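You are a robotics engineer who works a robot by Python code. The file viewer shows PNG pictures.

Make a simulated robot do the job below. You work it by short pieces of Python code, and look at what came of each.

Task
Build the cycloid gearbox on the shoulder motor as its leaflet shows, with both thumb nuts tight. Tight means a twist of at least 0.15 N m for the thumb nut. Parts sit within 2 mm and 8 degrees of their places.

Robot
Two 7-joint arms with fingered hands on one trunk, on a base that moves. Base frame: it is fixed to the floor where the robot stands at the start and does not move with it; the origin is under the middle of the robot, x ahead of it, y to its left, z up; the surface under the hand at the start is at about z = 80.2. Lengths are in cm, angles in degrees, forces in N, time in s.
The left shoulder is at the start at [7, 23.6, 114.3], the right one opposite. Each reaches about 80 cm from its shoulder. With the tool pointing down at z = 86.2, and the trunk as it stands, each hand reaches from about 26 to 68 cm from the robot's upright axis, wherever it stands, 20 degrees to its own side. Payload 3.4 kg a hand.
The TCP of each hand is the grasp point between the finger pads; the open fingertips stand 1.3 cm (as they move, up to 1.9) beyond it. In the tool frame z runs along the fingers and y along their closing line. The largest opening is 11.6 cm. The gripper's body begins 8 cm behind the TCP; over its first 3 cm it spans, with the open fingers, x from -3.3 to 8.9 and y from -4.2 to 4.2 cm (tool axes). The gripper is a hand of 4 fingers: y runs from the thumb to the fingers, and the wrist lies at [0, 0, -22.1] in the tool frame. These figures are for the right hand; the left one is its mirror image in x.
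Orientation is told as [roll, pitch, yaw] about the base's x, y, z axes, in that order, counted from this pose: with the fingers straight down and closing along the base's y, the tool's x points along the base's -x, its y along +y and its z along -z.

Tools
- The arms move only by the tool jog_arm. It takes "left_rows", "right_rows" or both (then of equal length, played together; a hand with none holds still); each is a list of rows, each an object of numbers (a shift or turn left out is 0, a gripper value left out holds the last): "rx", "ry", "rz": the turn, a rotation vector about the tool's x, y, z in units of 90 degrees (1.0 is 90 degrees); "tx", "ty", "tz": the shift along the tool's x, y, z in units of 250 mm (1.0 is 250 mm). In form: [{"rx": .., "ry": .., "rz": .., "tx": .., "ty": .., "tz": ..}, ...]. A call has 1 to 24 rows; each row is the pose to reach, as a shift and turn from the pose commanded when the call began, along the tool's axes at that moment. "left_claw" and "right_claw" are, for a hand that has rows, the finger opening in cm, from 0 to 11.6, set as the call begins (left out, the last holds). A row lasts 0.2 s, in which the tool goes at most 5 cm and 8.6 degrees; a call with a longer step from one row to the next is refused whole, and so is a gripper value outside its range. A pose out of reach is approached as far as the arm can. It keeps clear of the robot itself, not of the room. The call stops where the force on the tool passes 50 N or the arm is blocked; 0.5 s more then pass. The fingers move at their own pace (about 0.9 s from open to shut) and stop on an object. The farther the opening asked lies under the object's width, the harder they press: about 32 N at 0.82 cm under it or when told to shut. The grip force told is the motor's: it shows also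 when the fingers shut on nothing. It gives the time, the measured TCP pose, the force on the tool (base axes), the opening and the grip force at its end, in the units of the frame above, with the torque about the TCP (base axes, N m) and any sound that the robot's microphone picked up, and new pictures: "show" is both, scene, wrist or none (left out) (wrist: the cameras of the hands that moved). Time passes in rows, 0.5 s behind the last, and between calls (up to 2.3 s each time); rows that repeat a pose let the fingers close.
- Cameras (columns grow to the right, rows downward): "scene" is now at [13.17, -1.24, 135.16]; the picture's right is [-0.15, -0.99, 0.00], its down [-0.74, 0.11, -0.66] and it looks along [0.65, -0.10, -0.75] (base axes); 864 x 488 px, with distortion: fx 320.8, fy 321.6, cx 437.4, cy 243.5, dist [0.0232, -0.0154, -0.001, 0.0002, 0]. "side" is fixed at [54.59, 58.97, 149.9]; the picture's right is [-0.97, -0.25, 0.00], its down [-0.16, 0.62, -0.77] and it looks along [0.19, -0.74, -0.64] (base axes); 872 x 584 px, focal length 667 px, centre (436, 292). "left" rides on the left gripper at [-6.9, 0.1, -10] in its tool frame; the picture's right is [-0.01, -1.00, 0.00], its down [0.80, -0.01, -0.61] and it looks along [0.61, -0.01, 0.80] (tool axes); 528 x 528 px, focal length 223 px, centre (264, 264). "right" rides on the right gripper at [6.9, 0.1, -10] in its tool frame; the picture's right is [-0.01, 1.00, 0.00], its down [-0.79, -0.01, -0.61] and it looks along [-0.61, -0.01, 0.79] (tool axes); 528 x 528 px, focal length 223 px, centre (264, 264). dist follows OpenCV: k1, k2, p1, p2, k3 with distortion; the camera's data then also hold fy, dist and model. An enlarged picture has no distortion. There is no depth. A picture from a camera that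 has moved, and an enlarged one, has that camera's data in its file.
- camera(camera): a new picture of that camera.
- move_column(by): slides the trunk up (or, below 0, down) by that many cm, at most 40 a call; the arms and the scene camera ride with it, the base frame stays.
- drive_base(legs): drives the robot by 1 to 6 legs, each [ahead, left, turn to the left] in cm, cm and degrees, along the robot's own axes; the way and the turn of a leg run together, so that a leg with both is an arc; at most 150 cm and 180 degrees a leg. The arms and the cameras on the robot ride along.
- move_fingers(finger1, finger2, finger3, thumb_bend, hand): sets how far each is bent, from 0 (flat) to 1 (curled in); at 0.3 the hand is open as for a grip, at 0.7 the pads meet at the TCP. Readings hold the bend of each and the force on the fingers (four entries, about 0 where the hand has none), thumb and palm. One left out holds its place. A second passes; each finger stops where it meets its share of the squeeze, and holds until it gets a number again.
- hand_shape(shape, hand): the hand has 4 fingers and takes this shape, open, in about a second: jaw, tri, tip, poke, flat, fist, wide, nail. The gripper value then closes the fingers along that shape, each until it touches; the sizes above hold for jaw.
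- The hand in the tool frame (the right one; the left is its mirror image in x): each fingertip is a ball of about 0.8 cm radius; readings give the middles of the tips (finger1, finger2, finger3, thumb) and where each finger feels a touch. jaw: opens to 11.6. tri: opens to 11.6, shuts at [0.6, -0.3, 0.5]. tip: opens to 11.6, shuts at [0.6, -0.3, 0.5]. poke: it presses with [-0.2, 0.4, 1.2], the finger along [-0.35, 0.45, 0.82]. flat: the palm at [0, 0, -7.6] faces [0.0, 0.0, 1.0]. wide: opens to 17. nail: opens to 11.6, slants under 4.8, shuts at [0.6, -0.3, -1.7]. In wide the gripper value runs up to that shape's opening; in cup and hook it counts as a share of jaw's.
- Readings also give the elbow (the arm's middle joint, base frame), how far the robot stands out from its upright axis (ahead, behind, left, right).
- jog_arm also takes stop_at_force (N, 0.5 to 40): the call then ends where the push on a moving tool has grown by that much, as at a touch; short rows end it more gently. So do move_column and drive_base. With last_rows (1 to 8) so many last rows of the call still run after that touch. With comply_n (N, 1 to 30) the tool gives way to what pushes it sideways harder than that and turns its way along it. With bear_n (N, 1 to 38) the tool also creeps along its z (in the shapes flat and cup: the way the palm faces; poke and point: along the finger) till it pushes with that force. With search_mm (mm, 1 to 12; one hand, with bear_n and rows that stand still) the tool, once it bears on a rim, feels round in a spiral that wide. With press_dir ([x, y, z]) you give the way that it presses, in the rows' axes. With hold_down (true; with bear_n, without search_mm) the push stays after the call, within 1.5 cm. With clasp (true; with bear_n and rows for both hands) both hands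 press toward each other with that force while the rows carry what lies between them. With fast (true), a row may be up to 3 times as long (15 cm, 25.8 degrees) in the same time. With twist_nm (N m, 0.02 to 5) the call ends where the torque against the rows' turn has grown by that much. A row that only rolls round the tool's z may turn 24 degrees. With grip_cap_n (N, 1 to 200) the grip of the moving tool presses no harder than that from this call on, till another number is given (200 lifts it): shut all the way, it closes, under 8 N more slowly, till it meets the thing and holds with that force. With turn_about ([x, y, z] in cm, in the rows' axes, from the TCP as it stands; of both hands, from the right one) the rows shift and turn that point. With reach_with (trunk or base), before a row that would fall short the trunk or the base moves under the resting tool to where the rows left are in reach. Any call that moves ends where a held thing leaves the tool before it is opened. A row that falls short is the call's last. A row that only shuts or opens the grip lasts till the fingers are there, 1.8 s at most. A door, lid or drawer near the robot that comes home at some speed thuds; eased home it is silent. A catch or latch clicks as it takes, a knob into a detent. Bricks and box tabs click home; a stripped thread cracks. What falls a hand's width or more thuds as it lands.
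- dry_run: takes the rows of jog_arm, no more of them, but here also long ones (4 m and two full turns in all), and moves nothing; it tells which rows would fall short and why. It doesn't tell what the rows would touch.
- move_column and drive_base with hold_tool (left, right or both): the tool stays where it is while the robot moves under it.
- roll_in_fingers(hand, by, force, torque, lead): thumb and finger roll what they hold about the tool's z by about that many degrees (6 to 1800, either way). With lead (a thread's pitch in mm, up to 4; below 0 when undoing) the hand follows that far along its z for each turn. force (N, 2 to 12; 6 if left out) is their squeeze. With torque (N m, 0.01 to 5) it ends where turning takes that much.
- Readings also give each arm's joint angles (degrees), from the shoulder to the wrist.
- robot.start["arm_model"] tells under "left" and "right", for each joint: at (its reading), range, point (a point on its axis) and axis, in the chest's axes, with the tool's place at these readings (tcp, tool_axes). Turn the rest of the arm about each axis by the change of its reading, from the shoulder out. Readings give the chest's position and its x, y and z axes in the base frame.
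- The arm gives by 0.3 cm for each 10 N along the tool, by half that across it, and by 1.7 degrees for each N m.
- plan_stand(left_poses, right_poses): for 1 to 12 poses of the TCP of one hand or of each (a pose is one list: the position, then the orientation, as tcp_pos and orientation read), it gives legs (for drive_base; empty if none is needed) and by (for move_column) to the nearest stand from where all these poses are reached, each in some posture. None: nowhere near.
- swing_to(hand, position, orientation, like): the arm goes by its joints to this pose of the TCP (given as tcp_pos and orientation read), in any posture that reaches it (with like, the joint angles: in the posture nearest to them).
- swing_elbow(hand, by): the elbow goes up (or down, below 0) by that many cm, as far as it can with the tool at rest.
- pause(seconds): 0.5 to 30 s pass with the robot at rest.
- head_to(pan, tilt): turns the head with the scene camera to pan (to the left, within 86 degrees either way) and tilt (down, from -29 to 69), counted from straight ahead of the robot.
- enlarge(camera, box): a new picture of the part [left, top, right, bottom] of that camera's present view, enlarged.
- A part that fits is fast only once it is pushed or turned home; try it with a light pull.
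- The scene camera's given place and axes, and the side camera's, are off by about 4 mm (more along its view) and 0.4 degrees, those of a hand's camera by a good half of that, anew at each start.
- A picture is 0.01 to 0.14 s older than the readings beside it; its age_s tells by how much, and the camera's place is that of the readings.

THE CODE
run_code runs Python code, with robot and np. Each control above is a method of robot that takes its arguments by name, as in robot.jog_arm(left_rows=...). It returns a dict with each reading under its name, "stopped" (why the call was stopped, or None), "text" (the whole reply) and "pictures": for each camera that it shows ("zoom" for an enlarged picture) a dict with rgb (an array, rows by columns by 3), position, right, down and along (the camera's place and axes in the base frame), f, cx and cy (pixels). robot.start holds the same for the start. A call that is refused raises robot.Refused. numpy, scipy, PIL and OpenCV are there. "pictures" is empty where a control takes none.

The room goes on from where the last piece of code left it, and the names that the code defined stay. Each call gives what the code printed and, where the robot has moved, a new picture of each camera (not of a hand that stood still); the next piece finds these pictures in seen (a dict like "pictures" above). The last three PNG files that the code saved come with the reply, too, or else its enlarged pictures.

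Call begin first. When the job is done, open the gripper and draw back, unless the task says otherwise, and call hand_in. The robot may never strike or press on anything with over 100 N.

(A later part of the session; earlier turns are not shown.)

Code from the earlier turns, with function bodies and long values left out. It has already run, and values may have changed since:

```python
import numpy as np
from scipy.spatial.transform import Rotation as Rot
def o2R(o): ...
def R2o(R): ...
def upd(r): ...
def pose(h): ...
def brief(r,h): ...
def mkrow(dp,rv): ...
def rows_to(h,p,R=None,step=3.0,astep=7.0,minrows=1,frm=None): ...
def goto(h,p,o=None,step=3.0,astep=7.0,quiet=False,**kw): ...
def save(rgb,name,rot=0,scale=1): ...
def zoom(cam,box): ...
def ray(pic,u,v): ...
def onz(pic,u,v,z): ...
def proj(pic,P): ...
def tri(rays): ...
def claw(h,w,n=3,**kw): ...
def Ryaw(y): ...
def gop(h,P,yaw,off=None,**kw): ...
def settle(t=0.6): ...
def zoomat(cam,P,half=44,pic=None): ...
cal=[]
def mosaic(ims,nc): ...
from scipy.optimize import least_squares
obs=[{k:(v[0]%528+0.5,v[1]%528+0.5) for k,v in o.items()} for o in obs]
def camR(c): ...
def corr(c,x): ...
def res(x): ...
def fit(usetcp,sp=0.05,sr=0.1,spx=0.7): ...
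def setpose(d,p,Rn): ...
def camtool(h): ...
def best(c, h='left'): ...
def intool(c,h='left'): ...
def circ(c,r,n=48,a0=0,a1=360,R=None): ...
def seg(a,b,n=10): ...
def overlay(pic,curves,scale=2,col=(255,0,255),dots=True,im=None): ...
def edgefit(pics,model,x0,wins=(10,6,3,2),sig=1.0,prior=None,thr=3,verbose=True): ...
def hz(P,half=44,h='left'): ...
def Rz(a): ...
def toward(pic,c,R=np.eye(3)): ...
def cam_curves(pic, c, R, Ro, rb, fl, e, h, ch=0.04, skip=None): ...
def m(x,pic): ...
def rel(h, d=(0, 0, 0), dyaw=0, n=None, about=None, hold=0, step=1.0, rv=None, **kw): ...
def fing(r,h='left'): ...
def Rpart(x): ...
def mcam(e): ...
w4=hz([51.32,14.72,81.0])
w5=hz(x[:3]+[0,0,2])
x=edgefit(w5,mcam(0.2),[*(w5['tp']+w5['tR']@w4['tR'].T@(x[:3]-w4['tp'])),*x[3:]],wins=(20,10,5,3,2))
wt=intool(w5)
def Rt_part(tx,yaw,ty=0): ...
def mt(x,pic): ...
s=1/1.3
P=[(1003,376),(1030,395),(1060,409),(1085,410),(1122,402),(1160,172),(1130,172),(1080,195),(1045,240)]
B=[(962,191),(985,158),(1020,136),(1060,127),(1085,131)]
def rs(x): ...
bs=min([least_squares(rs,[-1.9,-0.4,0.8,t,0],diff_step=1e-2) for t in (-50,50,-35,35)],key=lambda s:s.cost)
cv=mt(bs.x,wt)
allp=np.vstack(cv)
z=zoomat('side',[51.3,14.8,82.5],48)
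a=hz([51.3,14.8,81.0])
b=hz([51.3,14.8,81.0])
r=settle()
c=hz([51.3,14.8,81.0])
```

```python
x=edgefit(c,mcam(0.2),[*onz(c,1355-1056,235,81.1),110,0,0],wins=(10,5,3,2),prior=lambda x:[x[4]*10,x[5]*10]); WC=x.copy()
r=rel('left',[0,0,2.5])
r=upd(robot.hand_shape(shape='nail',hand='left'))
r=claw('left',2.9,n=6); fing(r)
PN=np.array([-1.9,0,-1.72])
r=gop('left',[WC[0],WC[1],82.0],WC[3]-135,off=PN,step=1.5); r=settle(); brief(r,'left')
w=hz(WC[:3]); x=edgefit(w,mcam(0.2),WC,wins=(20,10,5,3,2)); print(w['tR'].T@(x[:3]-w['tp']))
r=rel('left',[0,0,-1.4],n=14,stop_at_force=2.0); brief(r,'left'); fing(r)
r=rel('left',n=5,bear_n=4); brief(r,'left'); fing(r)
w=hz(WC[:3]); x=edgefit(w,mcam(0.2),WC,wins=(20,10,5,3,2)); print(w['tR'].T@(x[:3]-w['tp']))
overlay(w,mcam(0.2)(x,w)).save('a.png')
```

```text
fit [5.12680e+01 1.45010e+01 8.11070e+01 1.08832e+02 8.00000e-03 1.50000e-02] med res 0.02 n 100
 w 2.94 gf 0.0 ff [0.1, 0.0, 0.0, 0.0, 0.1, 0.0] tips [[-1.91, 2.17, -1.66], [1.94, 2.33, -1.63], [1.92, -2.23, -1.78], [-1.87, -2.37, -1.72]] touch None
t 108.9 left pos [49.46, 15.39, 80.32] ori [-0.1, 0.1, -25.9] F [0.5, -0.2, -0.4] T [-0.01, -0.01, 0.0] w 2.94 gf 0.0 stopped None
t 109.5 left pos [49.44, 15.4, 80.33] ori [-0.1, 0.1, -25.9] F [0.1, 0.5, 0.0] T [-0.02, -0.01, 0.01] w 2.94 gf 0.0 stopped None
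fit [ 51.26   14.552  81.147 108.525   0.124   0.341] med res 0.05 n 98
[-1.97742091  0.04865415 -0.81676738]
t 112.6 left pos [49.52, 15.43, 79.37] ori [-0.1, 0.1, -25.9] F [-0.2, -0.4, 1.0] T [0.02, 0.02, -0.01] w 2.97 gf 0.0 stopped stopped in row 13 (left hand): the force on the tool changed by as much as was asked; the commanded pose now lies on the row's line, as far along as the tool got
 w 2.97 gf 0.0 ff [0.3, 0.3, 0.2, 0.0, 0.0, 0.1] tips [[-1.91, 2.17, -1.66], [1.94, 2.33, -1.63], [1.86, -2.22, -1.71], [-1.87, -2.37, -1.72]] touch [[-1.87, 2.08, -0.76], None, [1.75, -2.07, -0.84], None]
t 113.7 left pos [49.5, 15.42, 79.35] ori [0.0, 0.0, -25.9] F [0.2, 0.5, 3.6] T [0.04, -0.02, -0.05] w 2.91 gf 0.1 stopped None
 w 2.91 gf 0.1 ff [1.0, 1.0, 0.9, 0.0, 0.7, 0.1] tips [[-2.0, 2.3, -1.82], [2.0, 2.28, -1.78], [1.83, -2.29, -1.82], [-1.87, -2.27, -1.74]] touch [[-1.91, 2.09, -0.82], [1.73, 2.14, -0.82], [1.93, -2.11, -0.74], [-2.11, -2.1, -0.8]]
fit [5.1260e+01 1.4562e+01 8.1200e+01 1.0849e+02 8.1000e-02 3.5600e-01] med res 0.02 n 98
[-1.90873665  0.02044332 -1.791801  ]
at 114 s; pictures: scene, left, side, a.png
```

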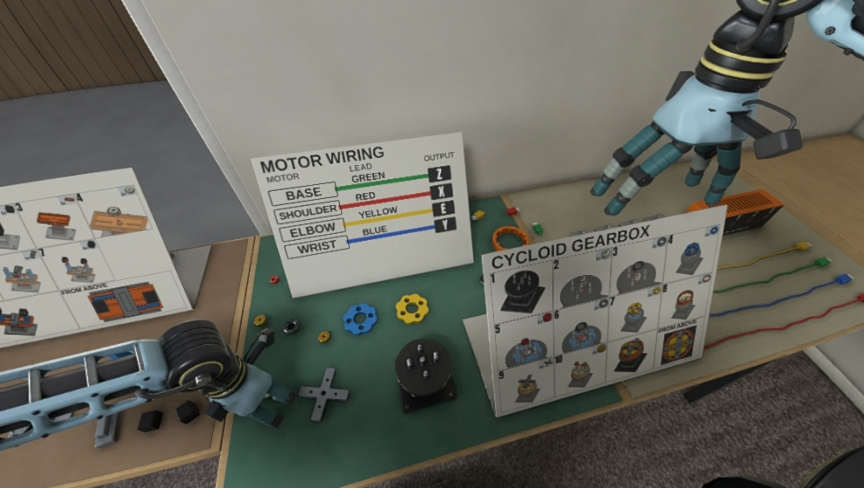

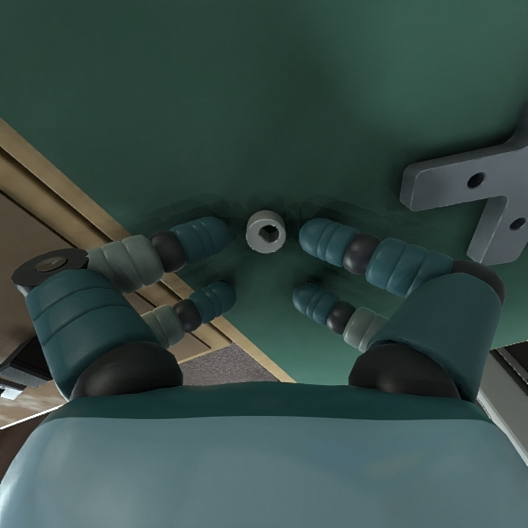

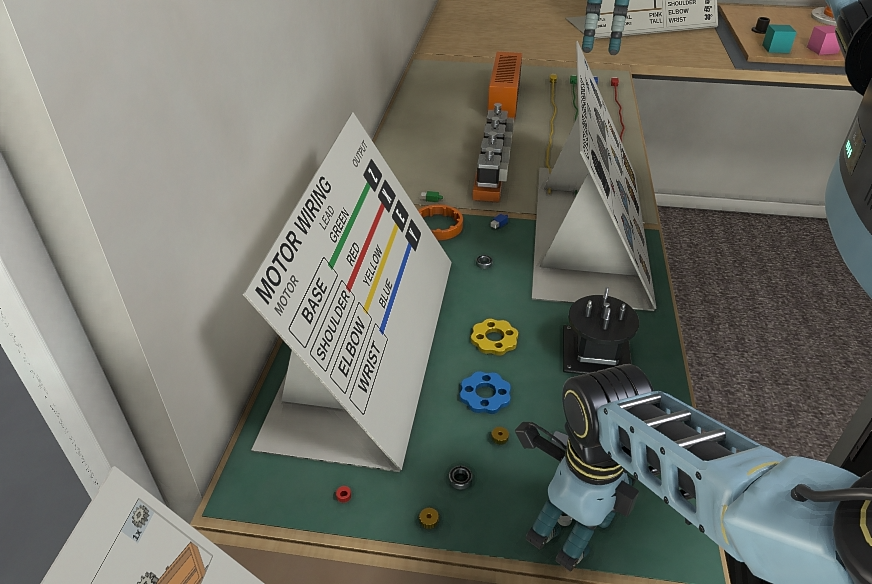

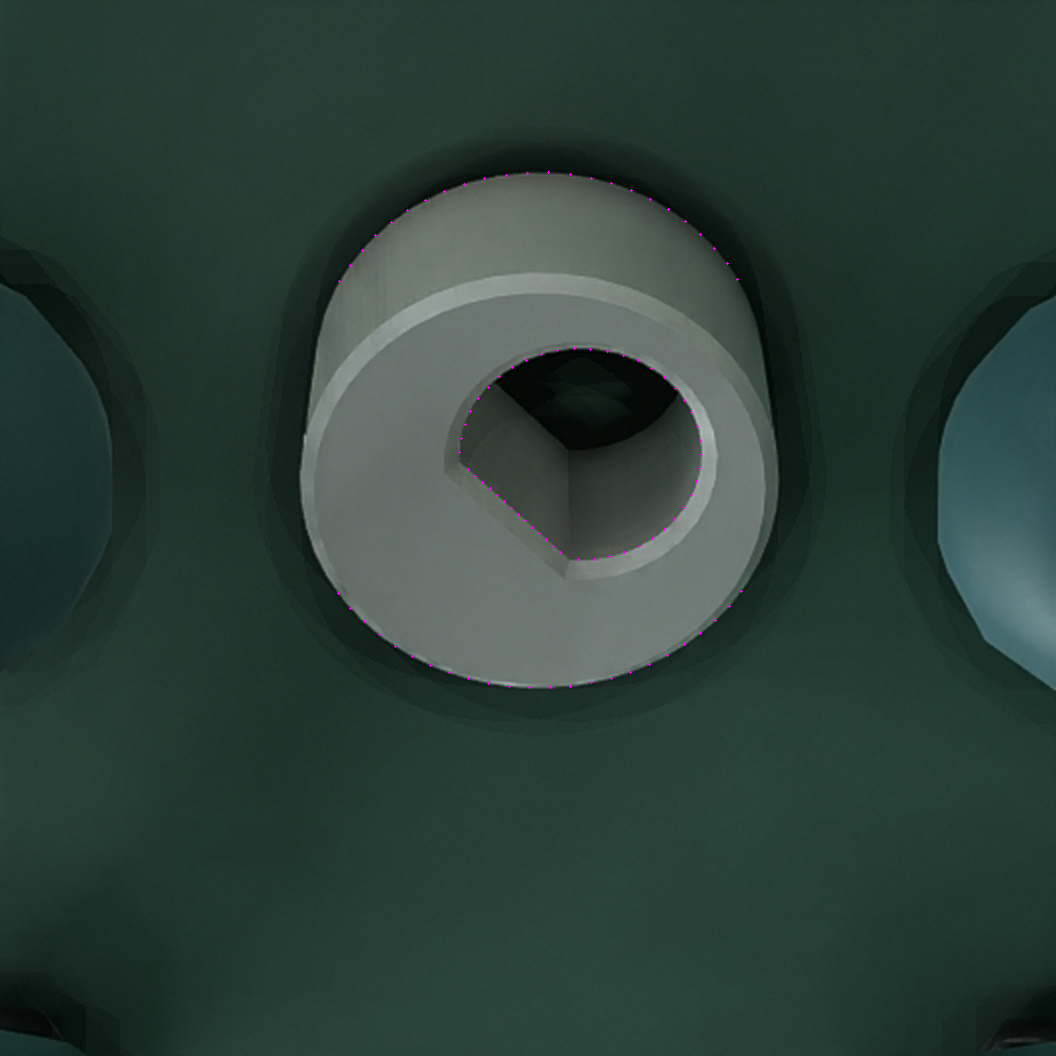

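```python
def partintool(w,x):
    c=w['tR'].T@(x[:3]-w['tp']); R=w['tR'].T@Rpart(x); return c,R
def partfromtool(w,c,R):
    Rw=w['tR']@R; up=Rw[:,2]
    ax=np.cross([0,0,1],up); s=np.linalg.norm(ax); rv=ax/(s+1e-12)*np.degrees(np.arcsin(s))
    Ry=Rot.from_rotvec(rv,degrees=True).as_matrix().T@Rw
    return np.r_[w['tp']+w['tR']@c,np.degrees(np.arctan2(Ry[1,0],Ry[0,0])),rv[:2]]
def track(model,cR,wins=(14,8,4,2,2),h='left',half=44,prior=None):
    p,R=pose(h); w=hz(p+R@cR[0],half,h)
    x=edgefit(w,model,partfromtool(w,*cR),wins=wins,verbose=False,prior=prior)
    c,R=partintool(w,x); up=R[:,2]
    print('  world',x.round(2),'| in tool',c.round(3),'tilt x,y',np.degrees(up[:2]).round(1))
    return w,x,(c,R)
cR=partintool(w,x); ims=[]
r=claw('left',0,n=8,grip_cap_n=3,bear_n=3); brief(r,'left'); fing(r)
w,x,cR=track(mcam(0.2),cR); ims.append(overlay(w,mcam(0.2)(x,w),1))
for dz in (0.3,0.3):
    r=rel('left',[0,0,dz],n=3); brief(r,'left'); fing(r)
    w,x,cR=track(mcam(0.2),cR); ims.append(overlay(w,mcam(0.2)(x,w),1))
save(mosaic(ims,3),'a.png')
```

```text
t 115.9 left pos [49.59, 15.28, 79.31] ori [-0.1, 0.0, -25.9] F [-0.2, 0.3, 1.5] T [-0.04, -0.04, -0.02] w 0.92 gf 2.7 stopped None
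 w 0.92 gf 2.7 ff [3.0, 0.0, 0.1, 0.0, 3.5, 0.0] tips [[-1.92, 1.63, -1.8], [2.01, 0.73, -1.85], [1.89, -0.67, -1.78], [-1.88, -1.42, -1.84]] touch [[-1.85, 1.02, -1.54], None, None, [-1.85, -0.97, -1.48]]
  world [ 51.38  14.64  81.21 108.72   0.15   0.25] | in tool [-1.91   0.125 -1.886] tilt x,y [-0.3 -0. ]
t 116.8 left pos [49.56, 15.43, 79.37] ori [-0.1, 0.1, -25.9] F [-0.5, -0.1, -0.4] T [0.0, -0.01, 0.0] w 0.87 gf 2.9 stopped None
 w 0.87 gf 2.9 ff [2.0, 0.0, 0.0, 0.1, 2.0, 0.0] tips [[-1.92, 1.63, -1.8], [2.01, 0.73, -1.85], [1.89, -0.67, -1.78], [-1.88, -1.42, -1.84]] touch [[-1.9, 0.85, -1.63], None, None, [-1.9, -0.8, -1.75]]
  world [ 51.32  14.67  81.24 108.76   1.36  -0.42] | in tool [-1.912  0.115 -1.83 ] tilt x,y [-0.2 -1.4]
t 117.8 left pos [49.39, 15.37, 79.73] ori [-0.1, 0.1, -25.9] F [0.0, 0.3, 0.1] T [0.02, 0.0, 0.03] w 0.87 gf 2.9 stopped None
 w 0.87 gf 2.9 ff [2.0, 0.1, 0.0, 0.1, 1.9, 0.1] tips [[-1.92, 1.63, -1.8], [2.01, 0.73, -1.85], [1.89, -0.67, -1.78], [-1.88, -1.42, -1.84]] touch [[-1.93, 0.9, -1.68], None, None, [-1.91, -0.69, -1.69]]
  world [ 51.24  14.58  81.58 108.63   1.46  -0.38] | in tool [-1.912  0.115 -1.829] tilt x,y [-0.2 -1.5]
at 118 s; pictures: scene, left, side, a.png
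```

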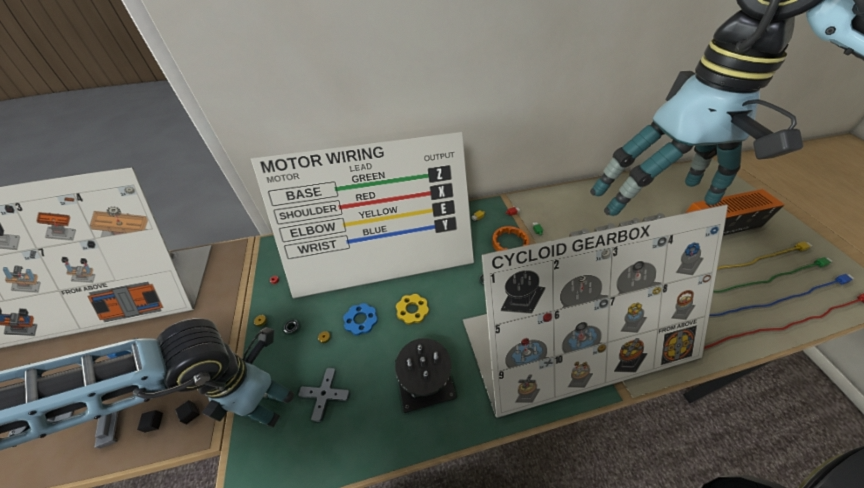

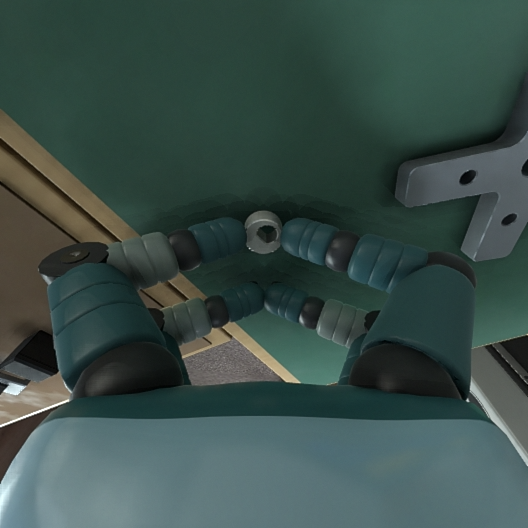

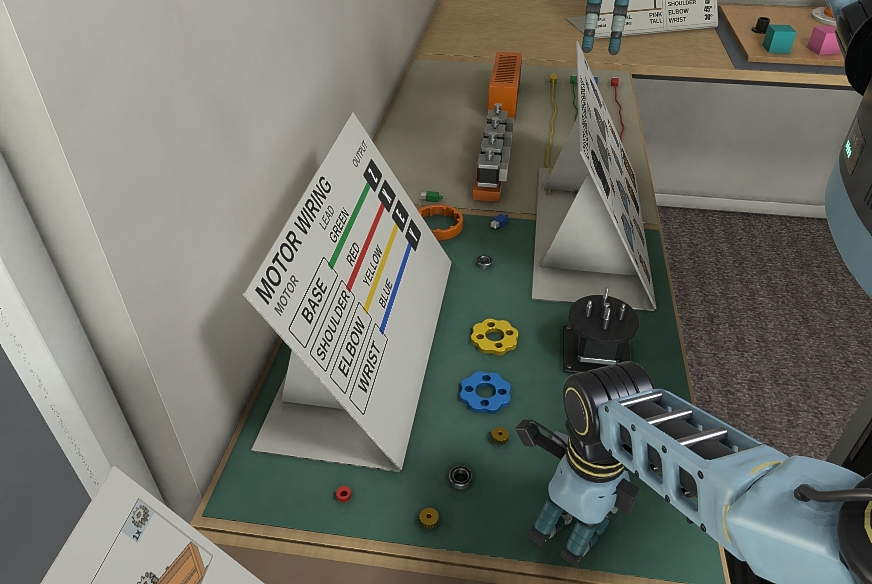

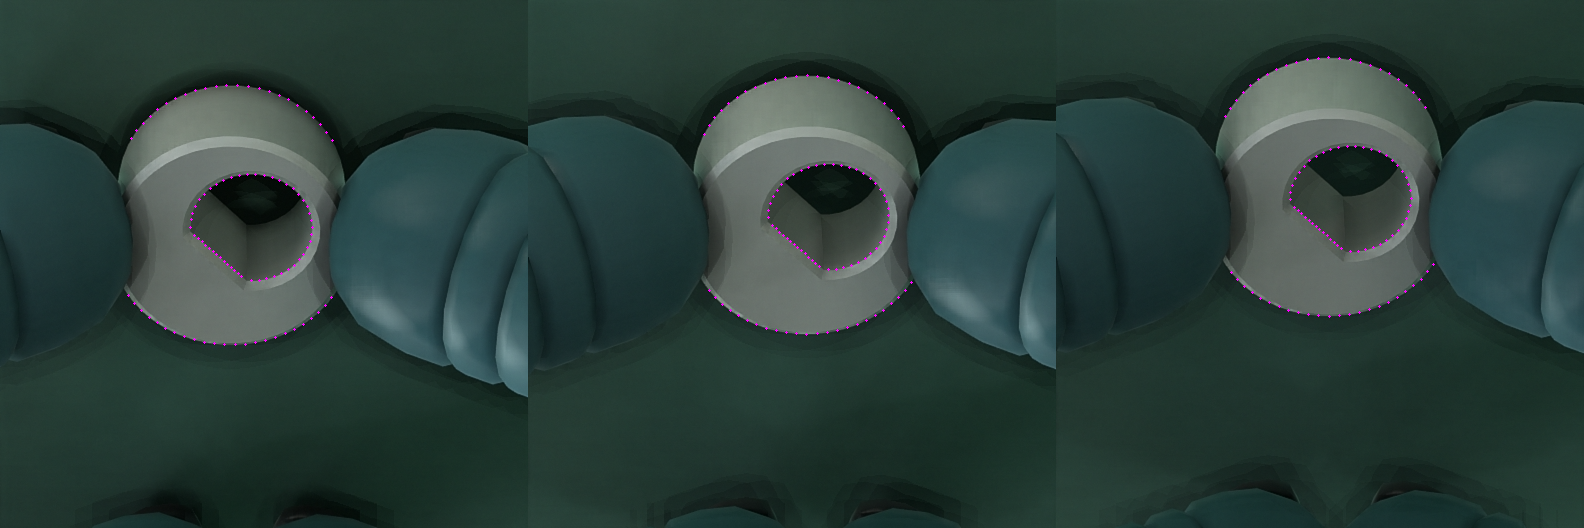

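```python
# motor frame: origin on the axis at the plate's top, x along the shaft's flat normal (toward the long pin at -y)
def motor_curves(pic,c,R,D,parts='psr'):
    Rp,hl,hs,rt,rf,ch,hsh,rs_,fl,chs,Rpl,rs2,rf2=D; c=np.array(c); up=R[:,2]; cv=[]
    if 'p' in parts:
        for k in range(4):
            h=hl if k%2==0 else hs; r_=rt if k%2==0 else rs2; f_=rf if k%2==0 else rf2
            b=c+R@(Rz(90*k)@[Rp,0,0]); az=toward(pic,b+up*h,R)
            cv.append(circ(b+up*h,f_,14,0,335,R))
            cv.append(circ(b+up*(h-ch),r_,12,az+(100 if k%2==0 else 135),az+(260 if k%2==0 else 225),R))
    if 's' in parts:
        al=np.degrees(np.arccos(min(fl/rs_,0.99)))
        cv.append(circ(c+up*(hsh-chs),rs_,24,al+4,360-al-4,R))
        hw=np.sqrt(max(rs_**2-fl**2,1e-4))*0.85
        cv.append(seg(c+R@[fl,-hw,hsh-chs],c+R@[fl,hw,hsh-chs],8))
    if 'r' in parts:
        az=toward(pic,c,R); cv.append(circ(c,Rpl,60,az+110,az+250,R))
    return cv
MD=np.array([2.27,3.5,2.6,0.25,0.15,0.1,2.4,0.4,0.3,0.07,4.6,0.22,0.13])
cb=[best(c) for c in cal]
use=[1,2,3,4,5,6,7,8,9]
# start poses from the clicked pin tops
def mpose(x): return x[:3],Rpart(x)
X0=[]
for i in use:
    def rs(x):
        c,R=mpose(x); o=[]
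        for n,k,h in (('my',0,3.5),('px',1,2.595),('py',2,3.5),('mx',3,2.595)):
            o+=list(proj(cb[i],c+R@(Rz(90*k)@[2.27,0,h]))[0]-obs[i][n])
        return np.r_[o,x[4:6]*5]
    s=least_squares(rs,[49.6,-13.64,87.0,-84,0,0]); X0.append(s.x); print(i,s.x.round(2),np.abs(s.fun).max().round(1),onz(cb[i],264,500,s.x[2]).round(1))
for j,i in enumerate(use): cb[i]['j']=j
def mm(x,pic): 
    j=pic['j']; return motor_curves(pic,*mpose(x[13+6*j:19+6*j]),x[:13])
overlay(cb[2],mm(np.r_[MD,np.ravel(X0)],cb[2])).save('a.png')
overlay(cb[9],mm(np.r_[MD,np.ravel(X0)],cb[9])).save('b.png')
```

```text
1 [ 4.963e+01 -1.363e+01  8.711e+01 -8.413e+01  2.000e-02 -1.100e-01] 1.1 [ 46.1 -17.8  87.1]
2 [ 4.964e+01 -1.363e+01  8.717e+01 -8.389e+01 -1.100e-01 -1.000e-02] 1.2 [ 50.2 -18.9  87.2]
3 [ 4.957e+01 -1.363e+01  8.707e+01 -8.394e+01 -1.000e-02  6.000e-02] 1.7 [ 53.4 -17.2  87.1]
4 [ 4.959e+01 -1.372e+01  8.703e+01 -8.375e+01  8.000e-02 -3.000e-02] 1.2 [ 45.9 -18.1  87. ]
5 [ 4.965e+01 -1.364e+01  8.720e+01 -8.393e+01 -1.000e-02  2.000e-02] 0.8 [ 45.3 -10.4  87.2]
6 [ 4.965e+01 -1.364e+01  8.710e+01 -8.402e+01  4.000e-02  6.000e-02] 0.7 [ 45.5 -10.4  87.1]
7 [ 4.960e+01 -1.368e+01  8.717e+01 -8.403e+01 -4.000e-02  5.000e-02] 0.9 [49.5 -8.8 87.2]
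8 [ 4.955e+01 -1.370e+01  8.715e+01 -8.402e+01 -9.000e-02  1.000e-02] 1.2 [ 52.7 -10.   87.1]
9 [ 4.956e+01 -1.361e+01  8.717e+01 -8.413e+01 -2.000e-02  7.000e-02] 0.9 [53.1 -9.8 87.2]
at 118 s; pictures: a.png, b.png
```

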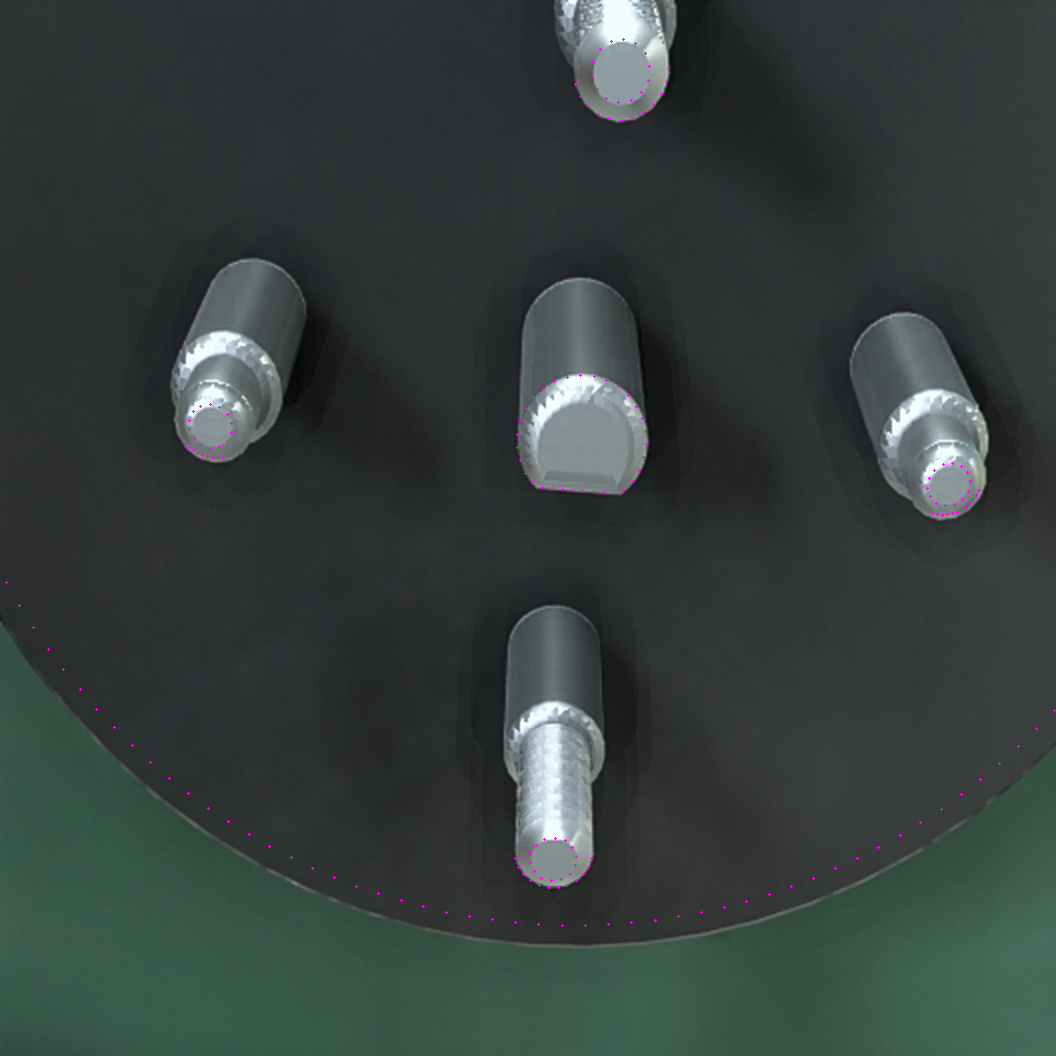

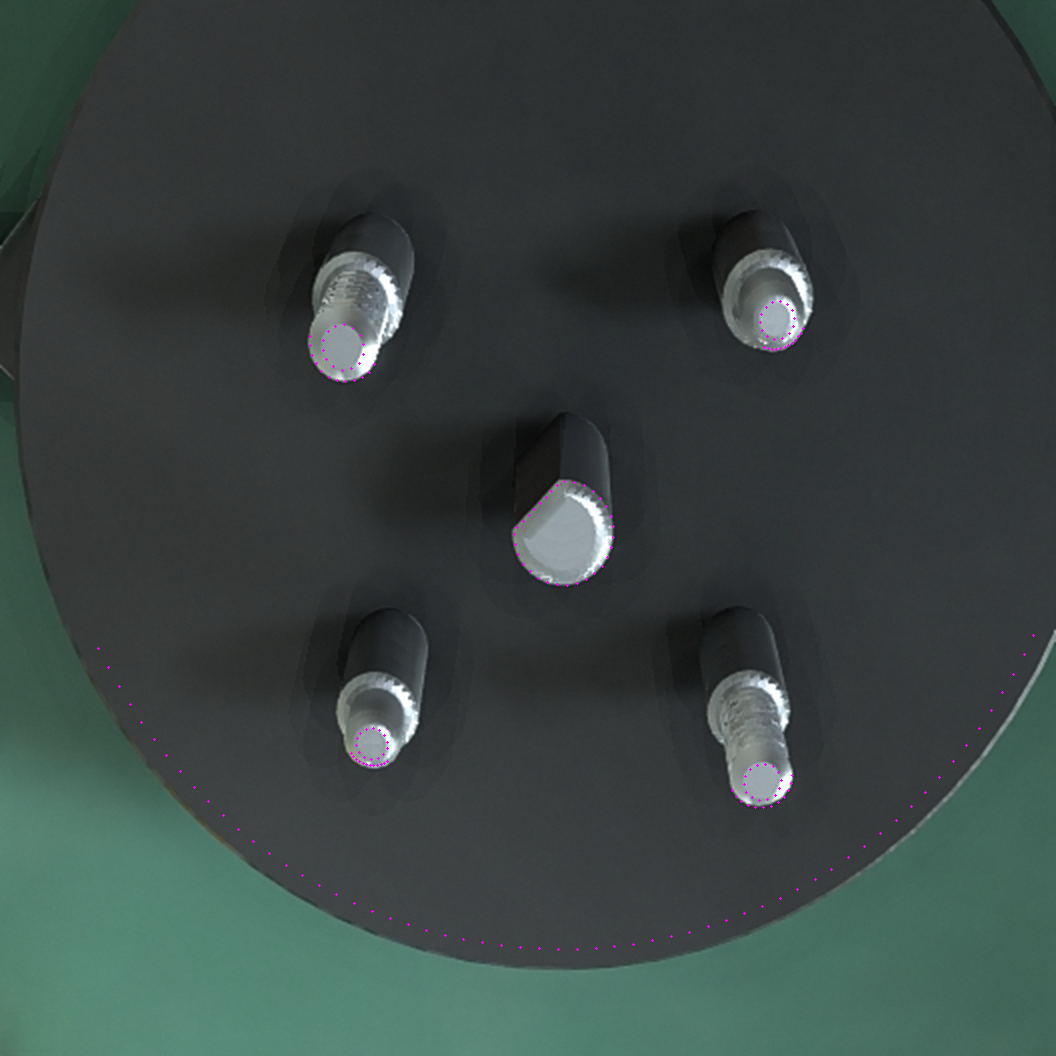

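```python
import time
t0=time.time()
MD[10]=4.8; MD[11]=0.24; MD[5]=0.09
use=[2,3,6,8,9]; XX=[X0[i-1] for i in use]
for j,i in enumerate(use): cb[i]['j']=j
xx=edgefit([cb[i] for i in use],mm,np.r_[MD,np.ravel(XX)],wins=(3,2),prior=lambda x:np.r_[(x[0]-2.27)*1e4,(x[1]-3.5)*1e4,(x[5]-0.09)*100,(x[9]-0.08)*100,x[13:].reshape(-1,6)[:,4:].ravel()*5],verbose=False)
MD=xx[:13]; print(MD.round(3)); print(xx[13:].reshape(-1,6).round(3),time.time()-t0)
MX=np.array([49.605,-13.655,87.13,-84.0,0,0])
r=rel('left',[0,0,3],step=0.8); brief(r,'left')
w,x,cR=track(mcam(0.2),cR)
r=rel('left',[0,0,12],step=2); brief(r,'left')
w,x,cR=track(mcam(0.2),cR); WCR=cR
bore=cR[0]-cR[1][:,0]*0.2
r=gop('left',[50,0,95],58,off=bore,astep=7,step=2)
r=gop('left',[MX[0],MX[1],93],141,off=bore,astep=7,step=2); r=settle(); fing(r)
w,x,cR=track(mcam(0.2),cR)
overlay(w,mcam(0.2)(x,w)+motor_curves(w,*mpose(MX),MD)).save('a.png')
```

```text
[2.27  3.5   2.591 0.252 0.15  0.126 2.386 0.403 0.307 0.08  4.776 0.247
 0.126]
[[ 4.9652e+01 -1.3625e+01  8.7180e+01 -8.3882e+01  2.8000e-02 -5.3000e-02]
 [ 4.9575e+01 -1.3620e+01  8.7113e+01 -8.3924e+01 -1.5000e-02 -3.0700e-01]
 [ 4.9648e+01 -1.3605e+01  8.7063e+01 -8.3989e+01  4.6700e-01 -5.0000e-03]
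 [ 4.9573e+01 -1.3699e+01  8.7153e+01 -8.3935e+01  1.0600e-01 -2.8400e-01]
 [ 4.9589e+01 -1.3602e+01  8.7158e+01 -8.3970e+01  2.1400e-01 -4.0100e-01]] 29.837334632873535
t 119.0 left pos [49.5, 15.23, 82.78] ori [-0.1, 0.0, -25.9] F [-0.4, 0.1, -0.2] T [0.0, -0.02, -0.03] w 0.87 gf 3.2 stopped None
  world [ 51.29  14.59  84.62 108.67   1.51  -0.28] | in tool [-1.91   0.115 -1.823] tilt x,y [-0.4 -1.5]
t 120.9 left pos [49.77, 15.25, 94.78] ori [0.0, 0.3, -26.0] F [0.4, 0.1, -0.4] T [-0.02, 0.03, -0.01] w 0.87 gf 3.3 stopped None
  world [ 51.53  14.49  96.53 108.62   1.88  -0.13] | in tool [-1.917  0.114 -1.823] tilt x,y [-0.4 -1.8]
t 124.8 left pos [48.53, -1.58, 93.23] ori [-0.1, 0.3, 57.8] F [0.3, -0.1, -0.4] T [-0.02, -0.04, -0.01] w 0.8 gf 3.2 stopped None
t 127.8 left pos [51.19, -15.01, 91.11] ori [-0.3, -0.1, 140.9] F [-1.0, 0.1, 0.4] T [0.02, -0.02, -0.01] w 0.78 gf 2.7 stopped None
 w 0.78 gf 2.9 ff [2.2, 0.1, 0.1, 0.0, 2.2, 0.1] tips [[-1.93, 1.5, -1.8], [1.85, 0.58, -1.84], [1.89, -0.67, -1.78], [-1.89, -1.42, -1.71]] touch [[-1.88, 0.9, -1.67], None, None, [-1.92, -0.74, -1.55]]
  world [ 49.77 -13.89  92.82 -84.42  -2.6    2.04] | in tool [-1.924  0.108 -1.728] tilt x,y [-0.1 -3.3]
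at 128 s; pictures: scene, left, side, a.png
```

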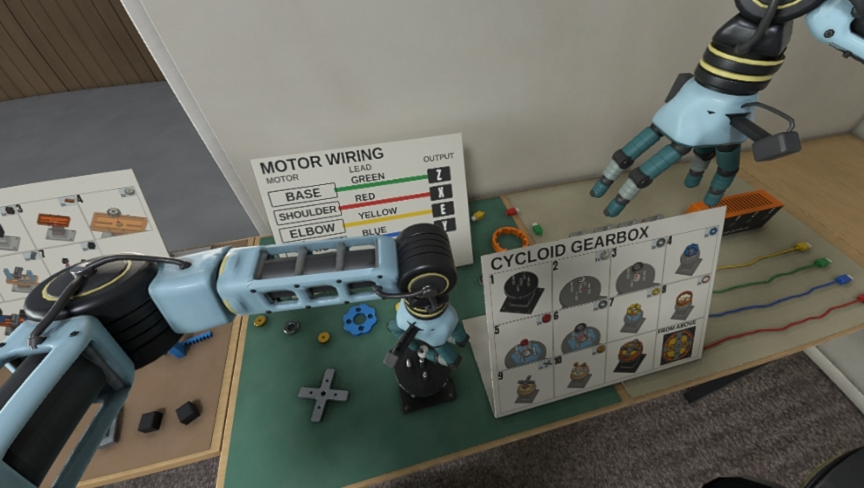

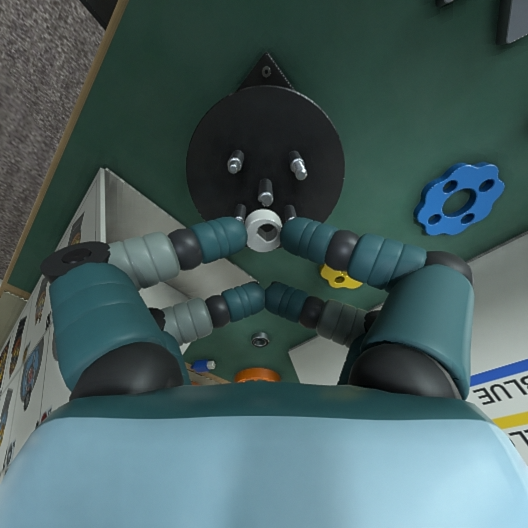

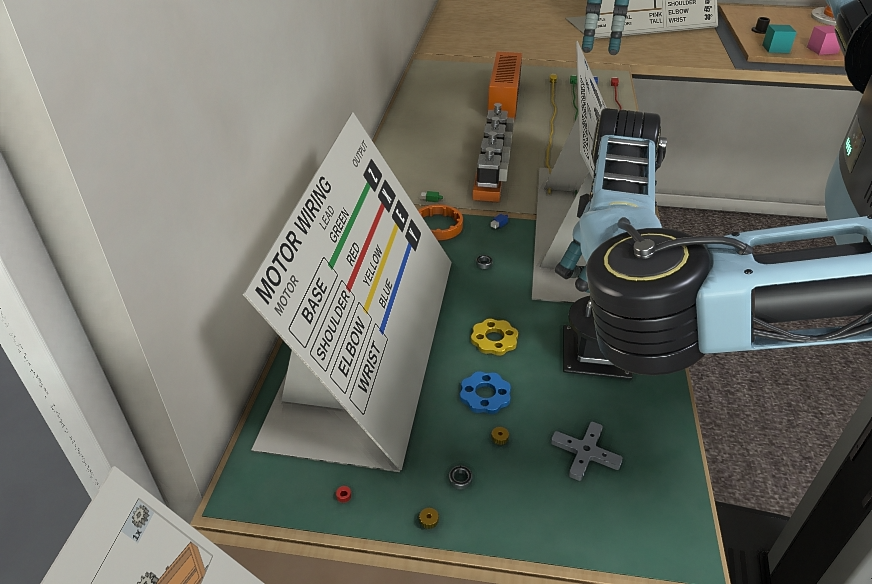

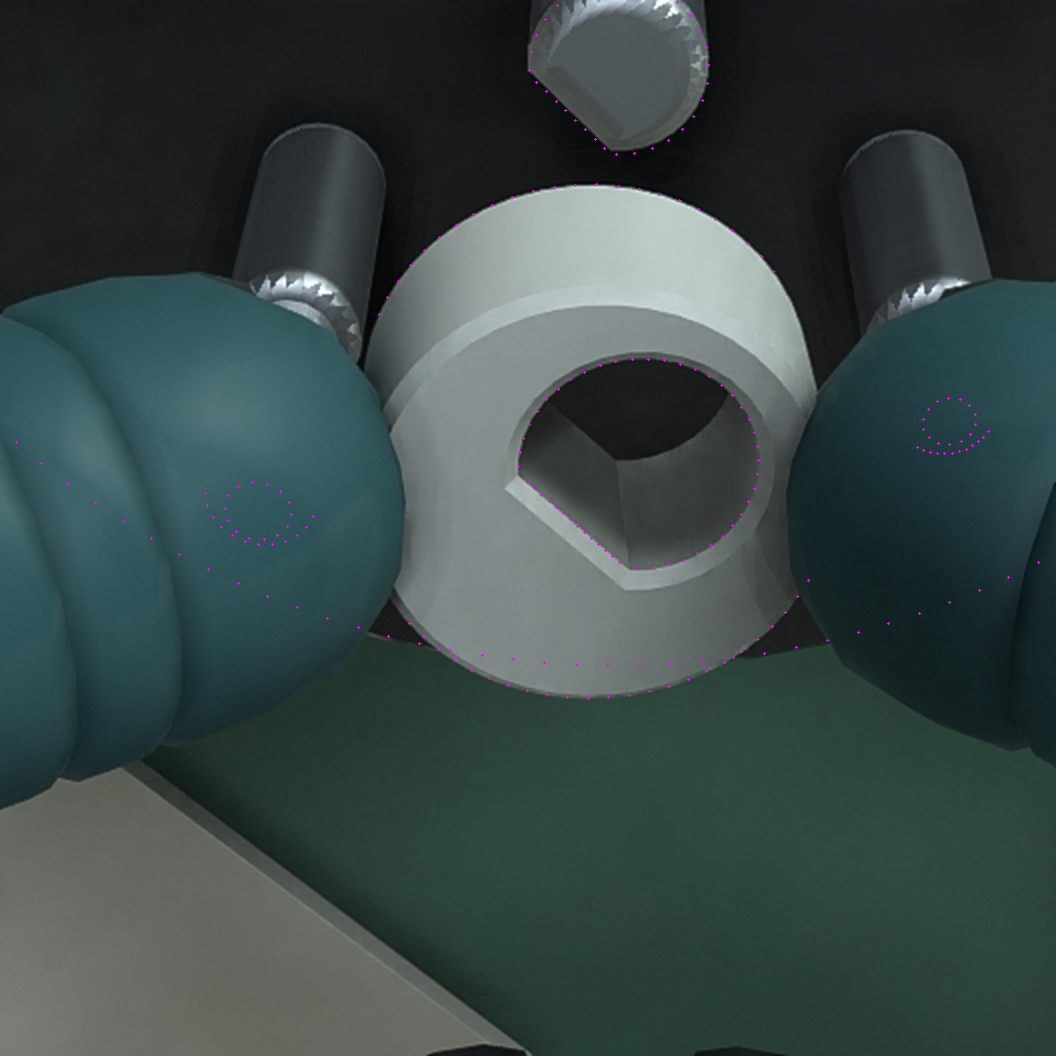

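```python
def mmodel(pins='near',shaft=True,rim=True):
    def f(x,pic):
        c,R=mpose(x); cv=motor_curves(pic,c,R,MD,'ps'); az=toward(pic,c,R); out=[]
        az0=toward(pic,*mpose(MX))
        for k in range(4):
            d=abs((90*k-az0+180)%360-180)
            if (pins=='all') or (pins=='near' and d<80) or (not isinstance(pins,str) and k in pins): out+=cv[2*k:2*k+2]
        if shaft: out+=cv[8:]
        if rim: out+=[circ(c,MD[10],16,az+85,az+120,R),circ(c,MD[10],16,az-120,az-85,R)]
        return out
    return f
def locmotor(w,model,half=88,wins=(5,3,2),h='left',P=None):
    p=hz(MX[:3]+[0,0,2] if P is None else P,half,h)
    p=setpose(p,w['position'],camR(w))
    x=edgefit(p,model,MX,wins=wins,prior=lambda x:np.r_[(x[2]-MX[2])/0.07,(x[3]-MX[3])/0.3,x[4:6]/0.1],verbose=False)
    print('  motor',x.round(3))
    return p,x
def moverel(w,P,R,Pt,Rt,h='left',gain=1.0,n=None,**kw):
    # move the hand so that the carried point P and axes R (world, in the estimate w) go to Pt, Rt
    tR=w['tR']; d=tR.T@(np.array(Pt)-P); rv=tR.T@Rot.from_matrix(Rt@R.T).as_rotvec(degrees=True)*gain
    ab=tR.T@(P-w['tp'])
    if n is None: n=max(2,int(np.ceil(np.linalg.norm(d)/0.5)),int(np.ceil(np.linalg.norm(rv)/3)))
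    rows=[mkrow(d*i/n,rv*i/n) for i in range(1,n+1)]
    return upd(robot.jog_arm(**{h+'_rows':rows},turn_about=[float(a) for a in ab],**kw))
def cambot(x,e): R=Rpart(x); return x[:3]-R[:,0]*e-R[:,2]*0.88
p,mx=locmotor(w,mmodel()); print('bore bottom - axis',(cambot(x,0.2)-mx[:3]).round(3))
a=overlay(p,mmodel()(mx,p),1)
r=moverel(w,cambot(x,0.2),Rpart(x),mx[:3]+[0,0,2.386+0.35],Rz(mx[3])); brief(r,'left'); r=settle(0.5)
w,x,cR=track(mcam(0.2),cR); p,mx=locmotor(w,mmodel(shaft=False)); print('bore bottom - axis',(cambot(x,0.2)-mx[:3]).round(3))
save(np.hstack([a,overlay(p,mmodel(shaft=False)(mx,p),1),overlay(w,mcam(0.2)(x,w)+motor_curves(w,*mpose(mx),MD,'s'),1)]),'a.png')
```

```text
motor [ 4.9567e+01 -1.3626e+01  8.7199e+01 -8.3859e+01  7.0000e-03 -1.1600e-01]
bore bottom - axis [ 0.148 -0.1    4.732]
t 129.8 left pos [51.13, -14.91, 89.11] ori [-3.6, 0.0, 141.7] F [-0.2, -0.4, -1.3] T [0.0, -0.02, 0.0] w 0.78 gf 3.1 stopped None
  world [ 49.57 -13.85  90.84 -83.66  -0.46   0.3 ] | in tool [-1.924  0.102 -1.727] tilt x,y [-0.1 -4.1]
  motor [ 4.9541e+01 -1.3637e+01  8.7193e+01 -8.3863e+01  5.3000e-02 -4.0000e-03]
bore bottom - axis [ 0.003 -0.019  2.77 ]
at 130 s; pictures: scene, left, side, a.png
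```

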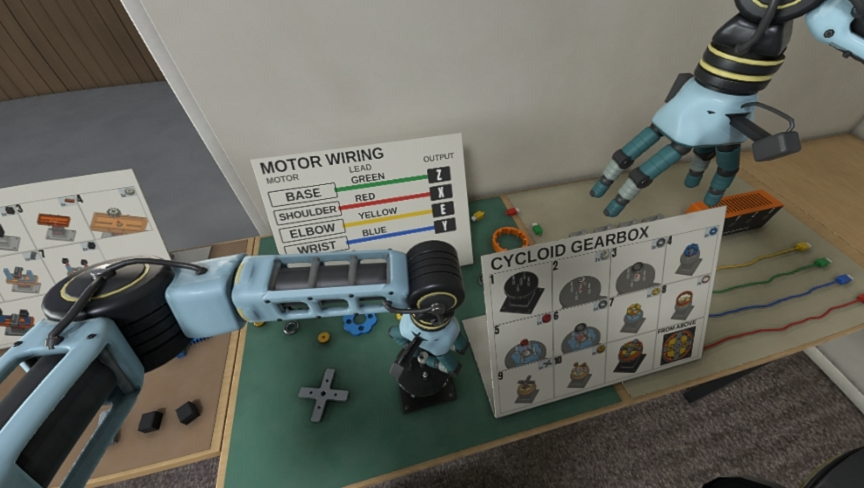

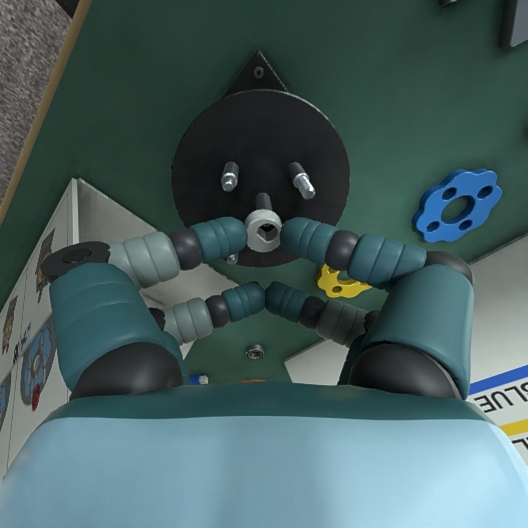

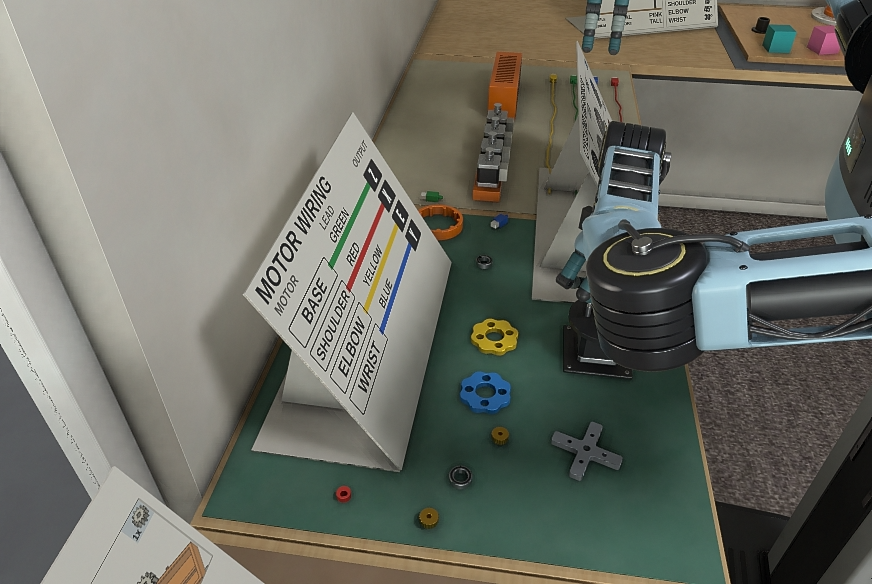

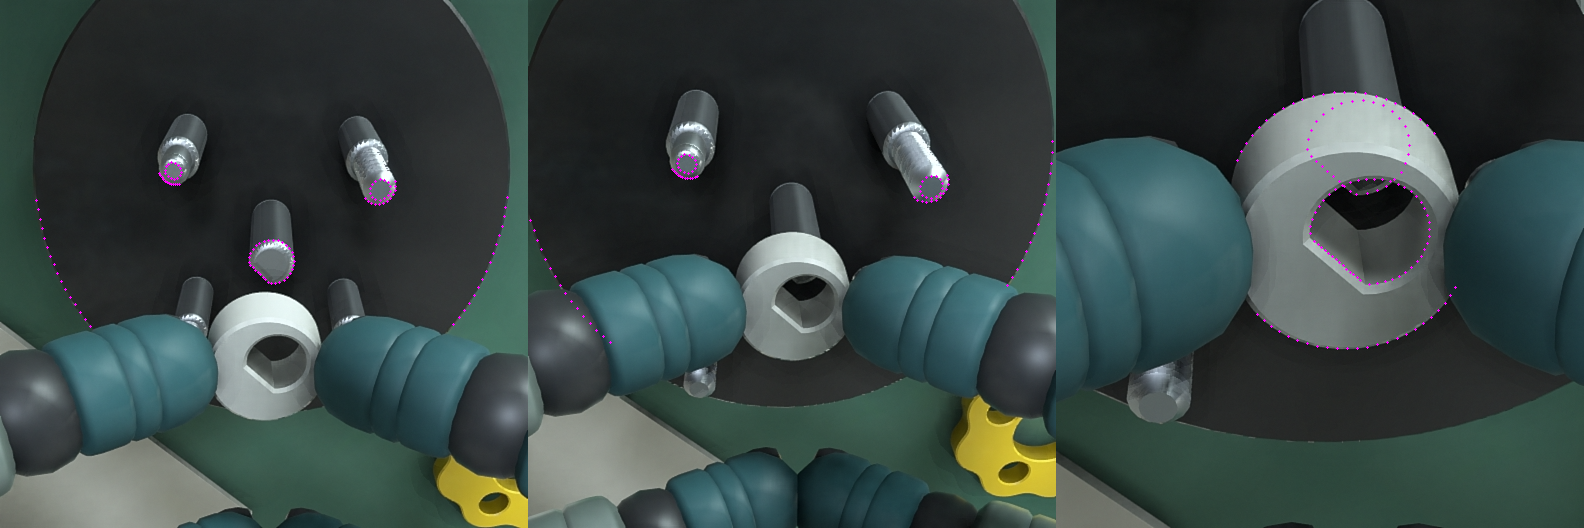

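```python
r=rel('left',[0,0.015,-0.9],n=9,stop_at_force=2.0); brief(r,'left'); fing(r)
w,x,cR=track(mcam(0.2),cR); p,mx=locmotor(w,mmodel(shaft=False)); print('bore bottom - axis',(cambot(x,0.2)-mx[:3]).round(3))
save(np.hstack([overlay(p,mmodel(shaft=False)(mx,p),1),overlay(w,mcam(0.2)(x,w)+motor_curves(w,*mpose(mx),MD,'s'),1)]),'a.png')
```

```text
t 132.6 left pos [51.22, -14.83, 88.16] ori [-3.6, -0.1, 141.7] F [-0.5, -0.6, 0.3] T [-0.04, 0.02, -0.01] w 0.78 gf 2.7 stopped None
 w 0.78 gf 2.7 ff [2.4, 0.0, 0.0, 0.1, 2.0, 0.0] tips [[-1.93, 1.5, -1.8], [1.85, 0.58, -1.84], [1.89, -0.67, -1.78], [-1.89, -1.42, -1.71]] touch [[-1.96, 0.87, -1.61], None, None, [-1.89, -0.81, -1.45]]
  world [ 49.65 -13.8   89.86 -83.55  -0.16   2.59] | in tool [-1.93   0.098 -1.719] tilt x,y [ 1.9 -5.3]
  motor [ 4.9629e+01 -1.3625e+01  8.7118e+01 -8.3832e+01  3.0000e-02 -6.4000e-02]
bore bottom - axis [-0.04   0.021  1.862]
at 133 s; pictures: scene, left, side, a.png
```

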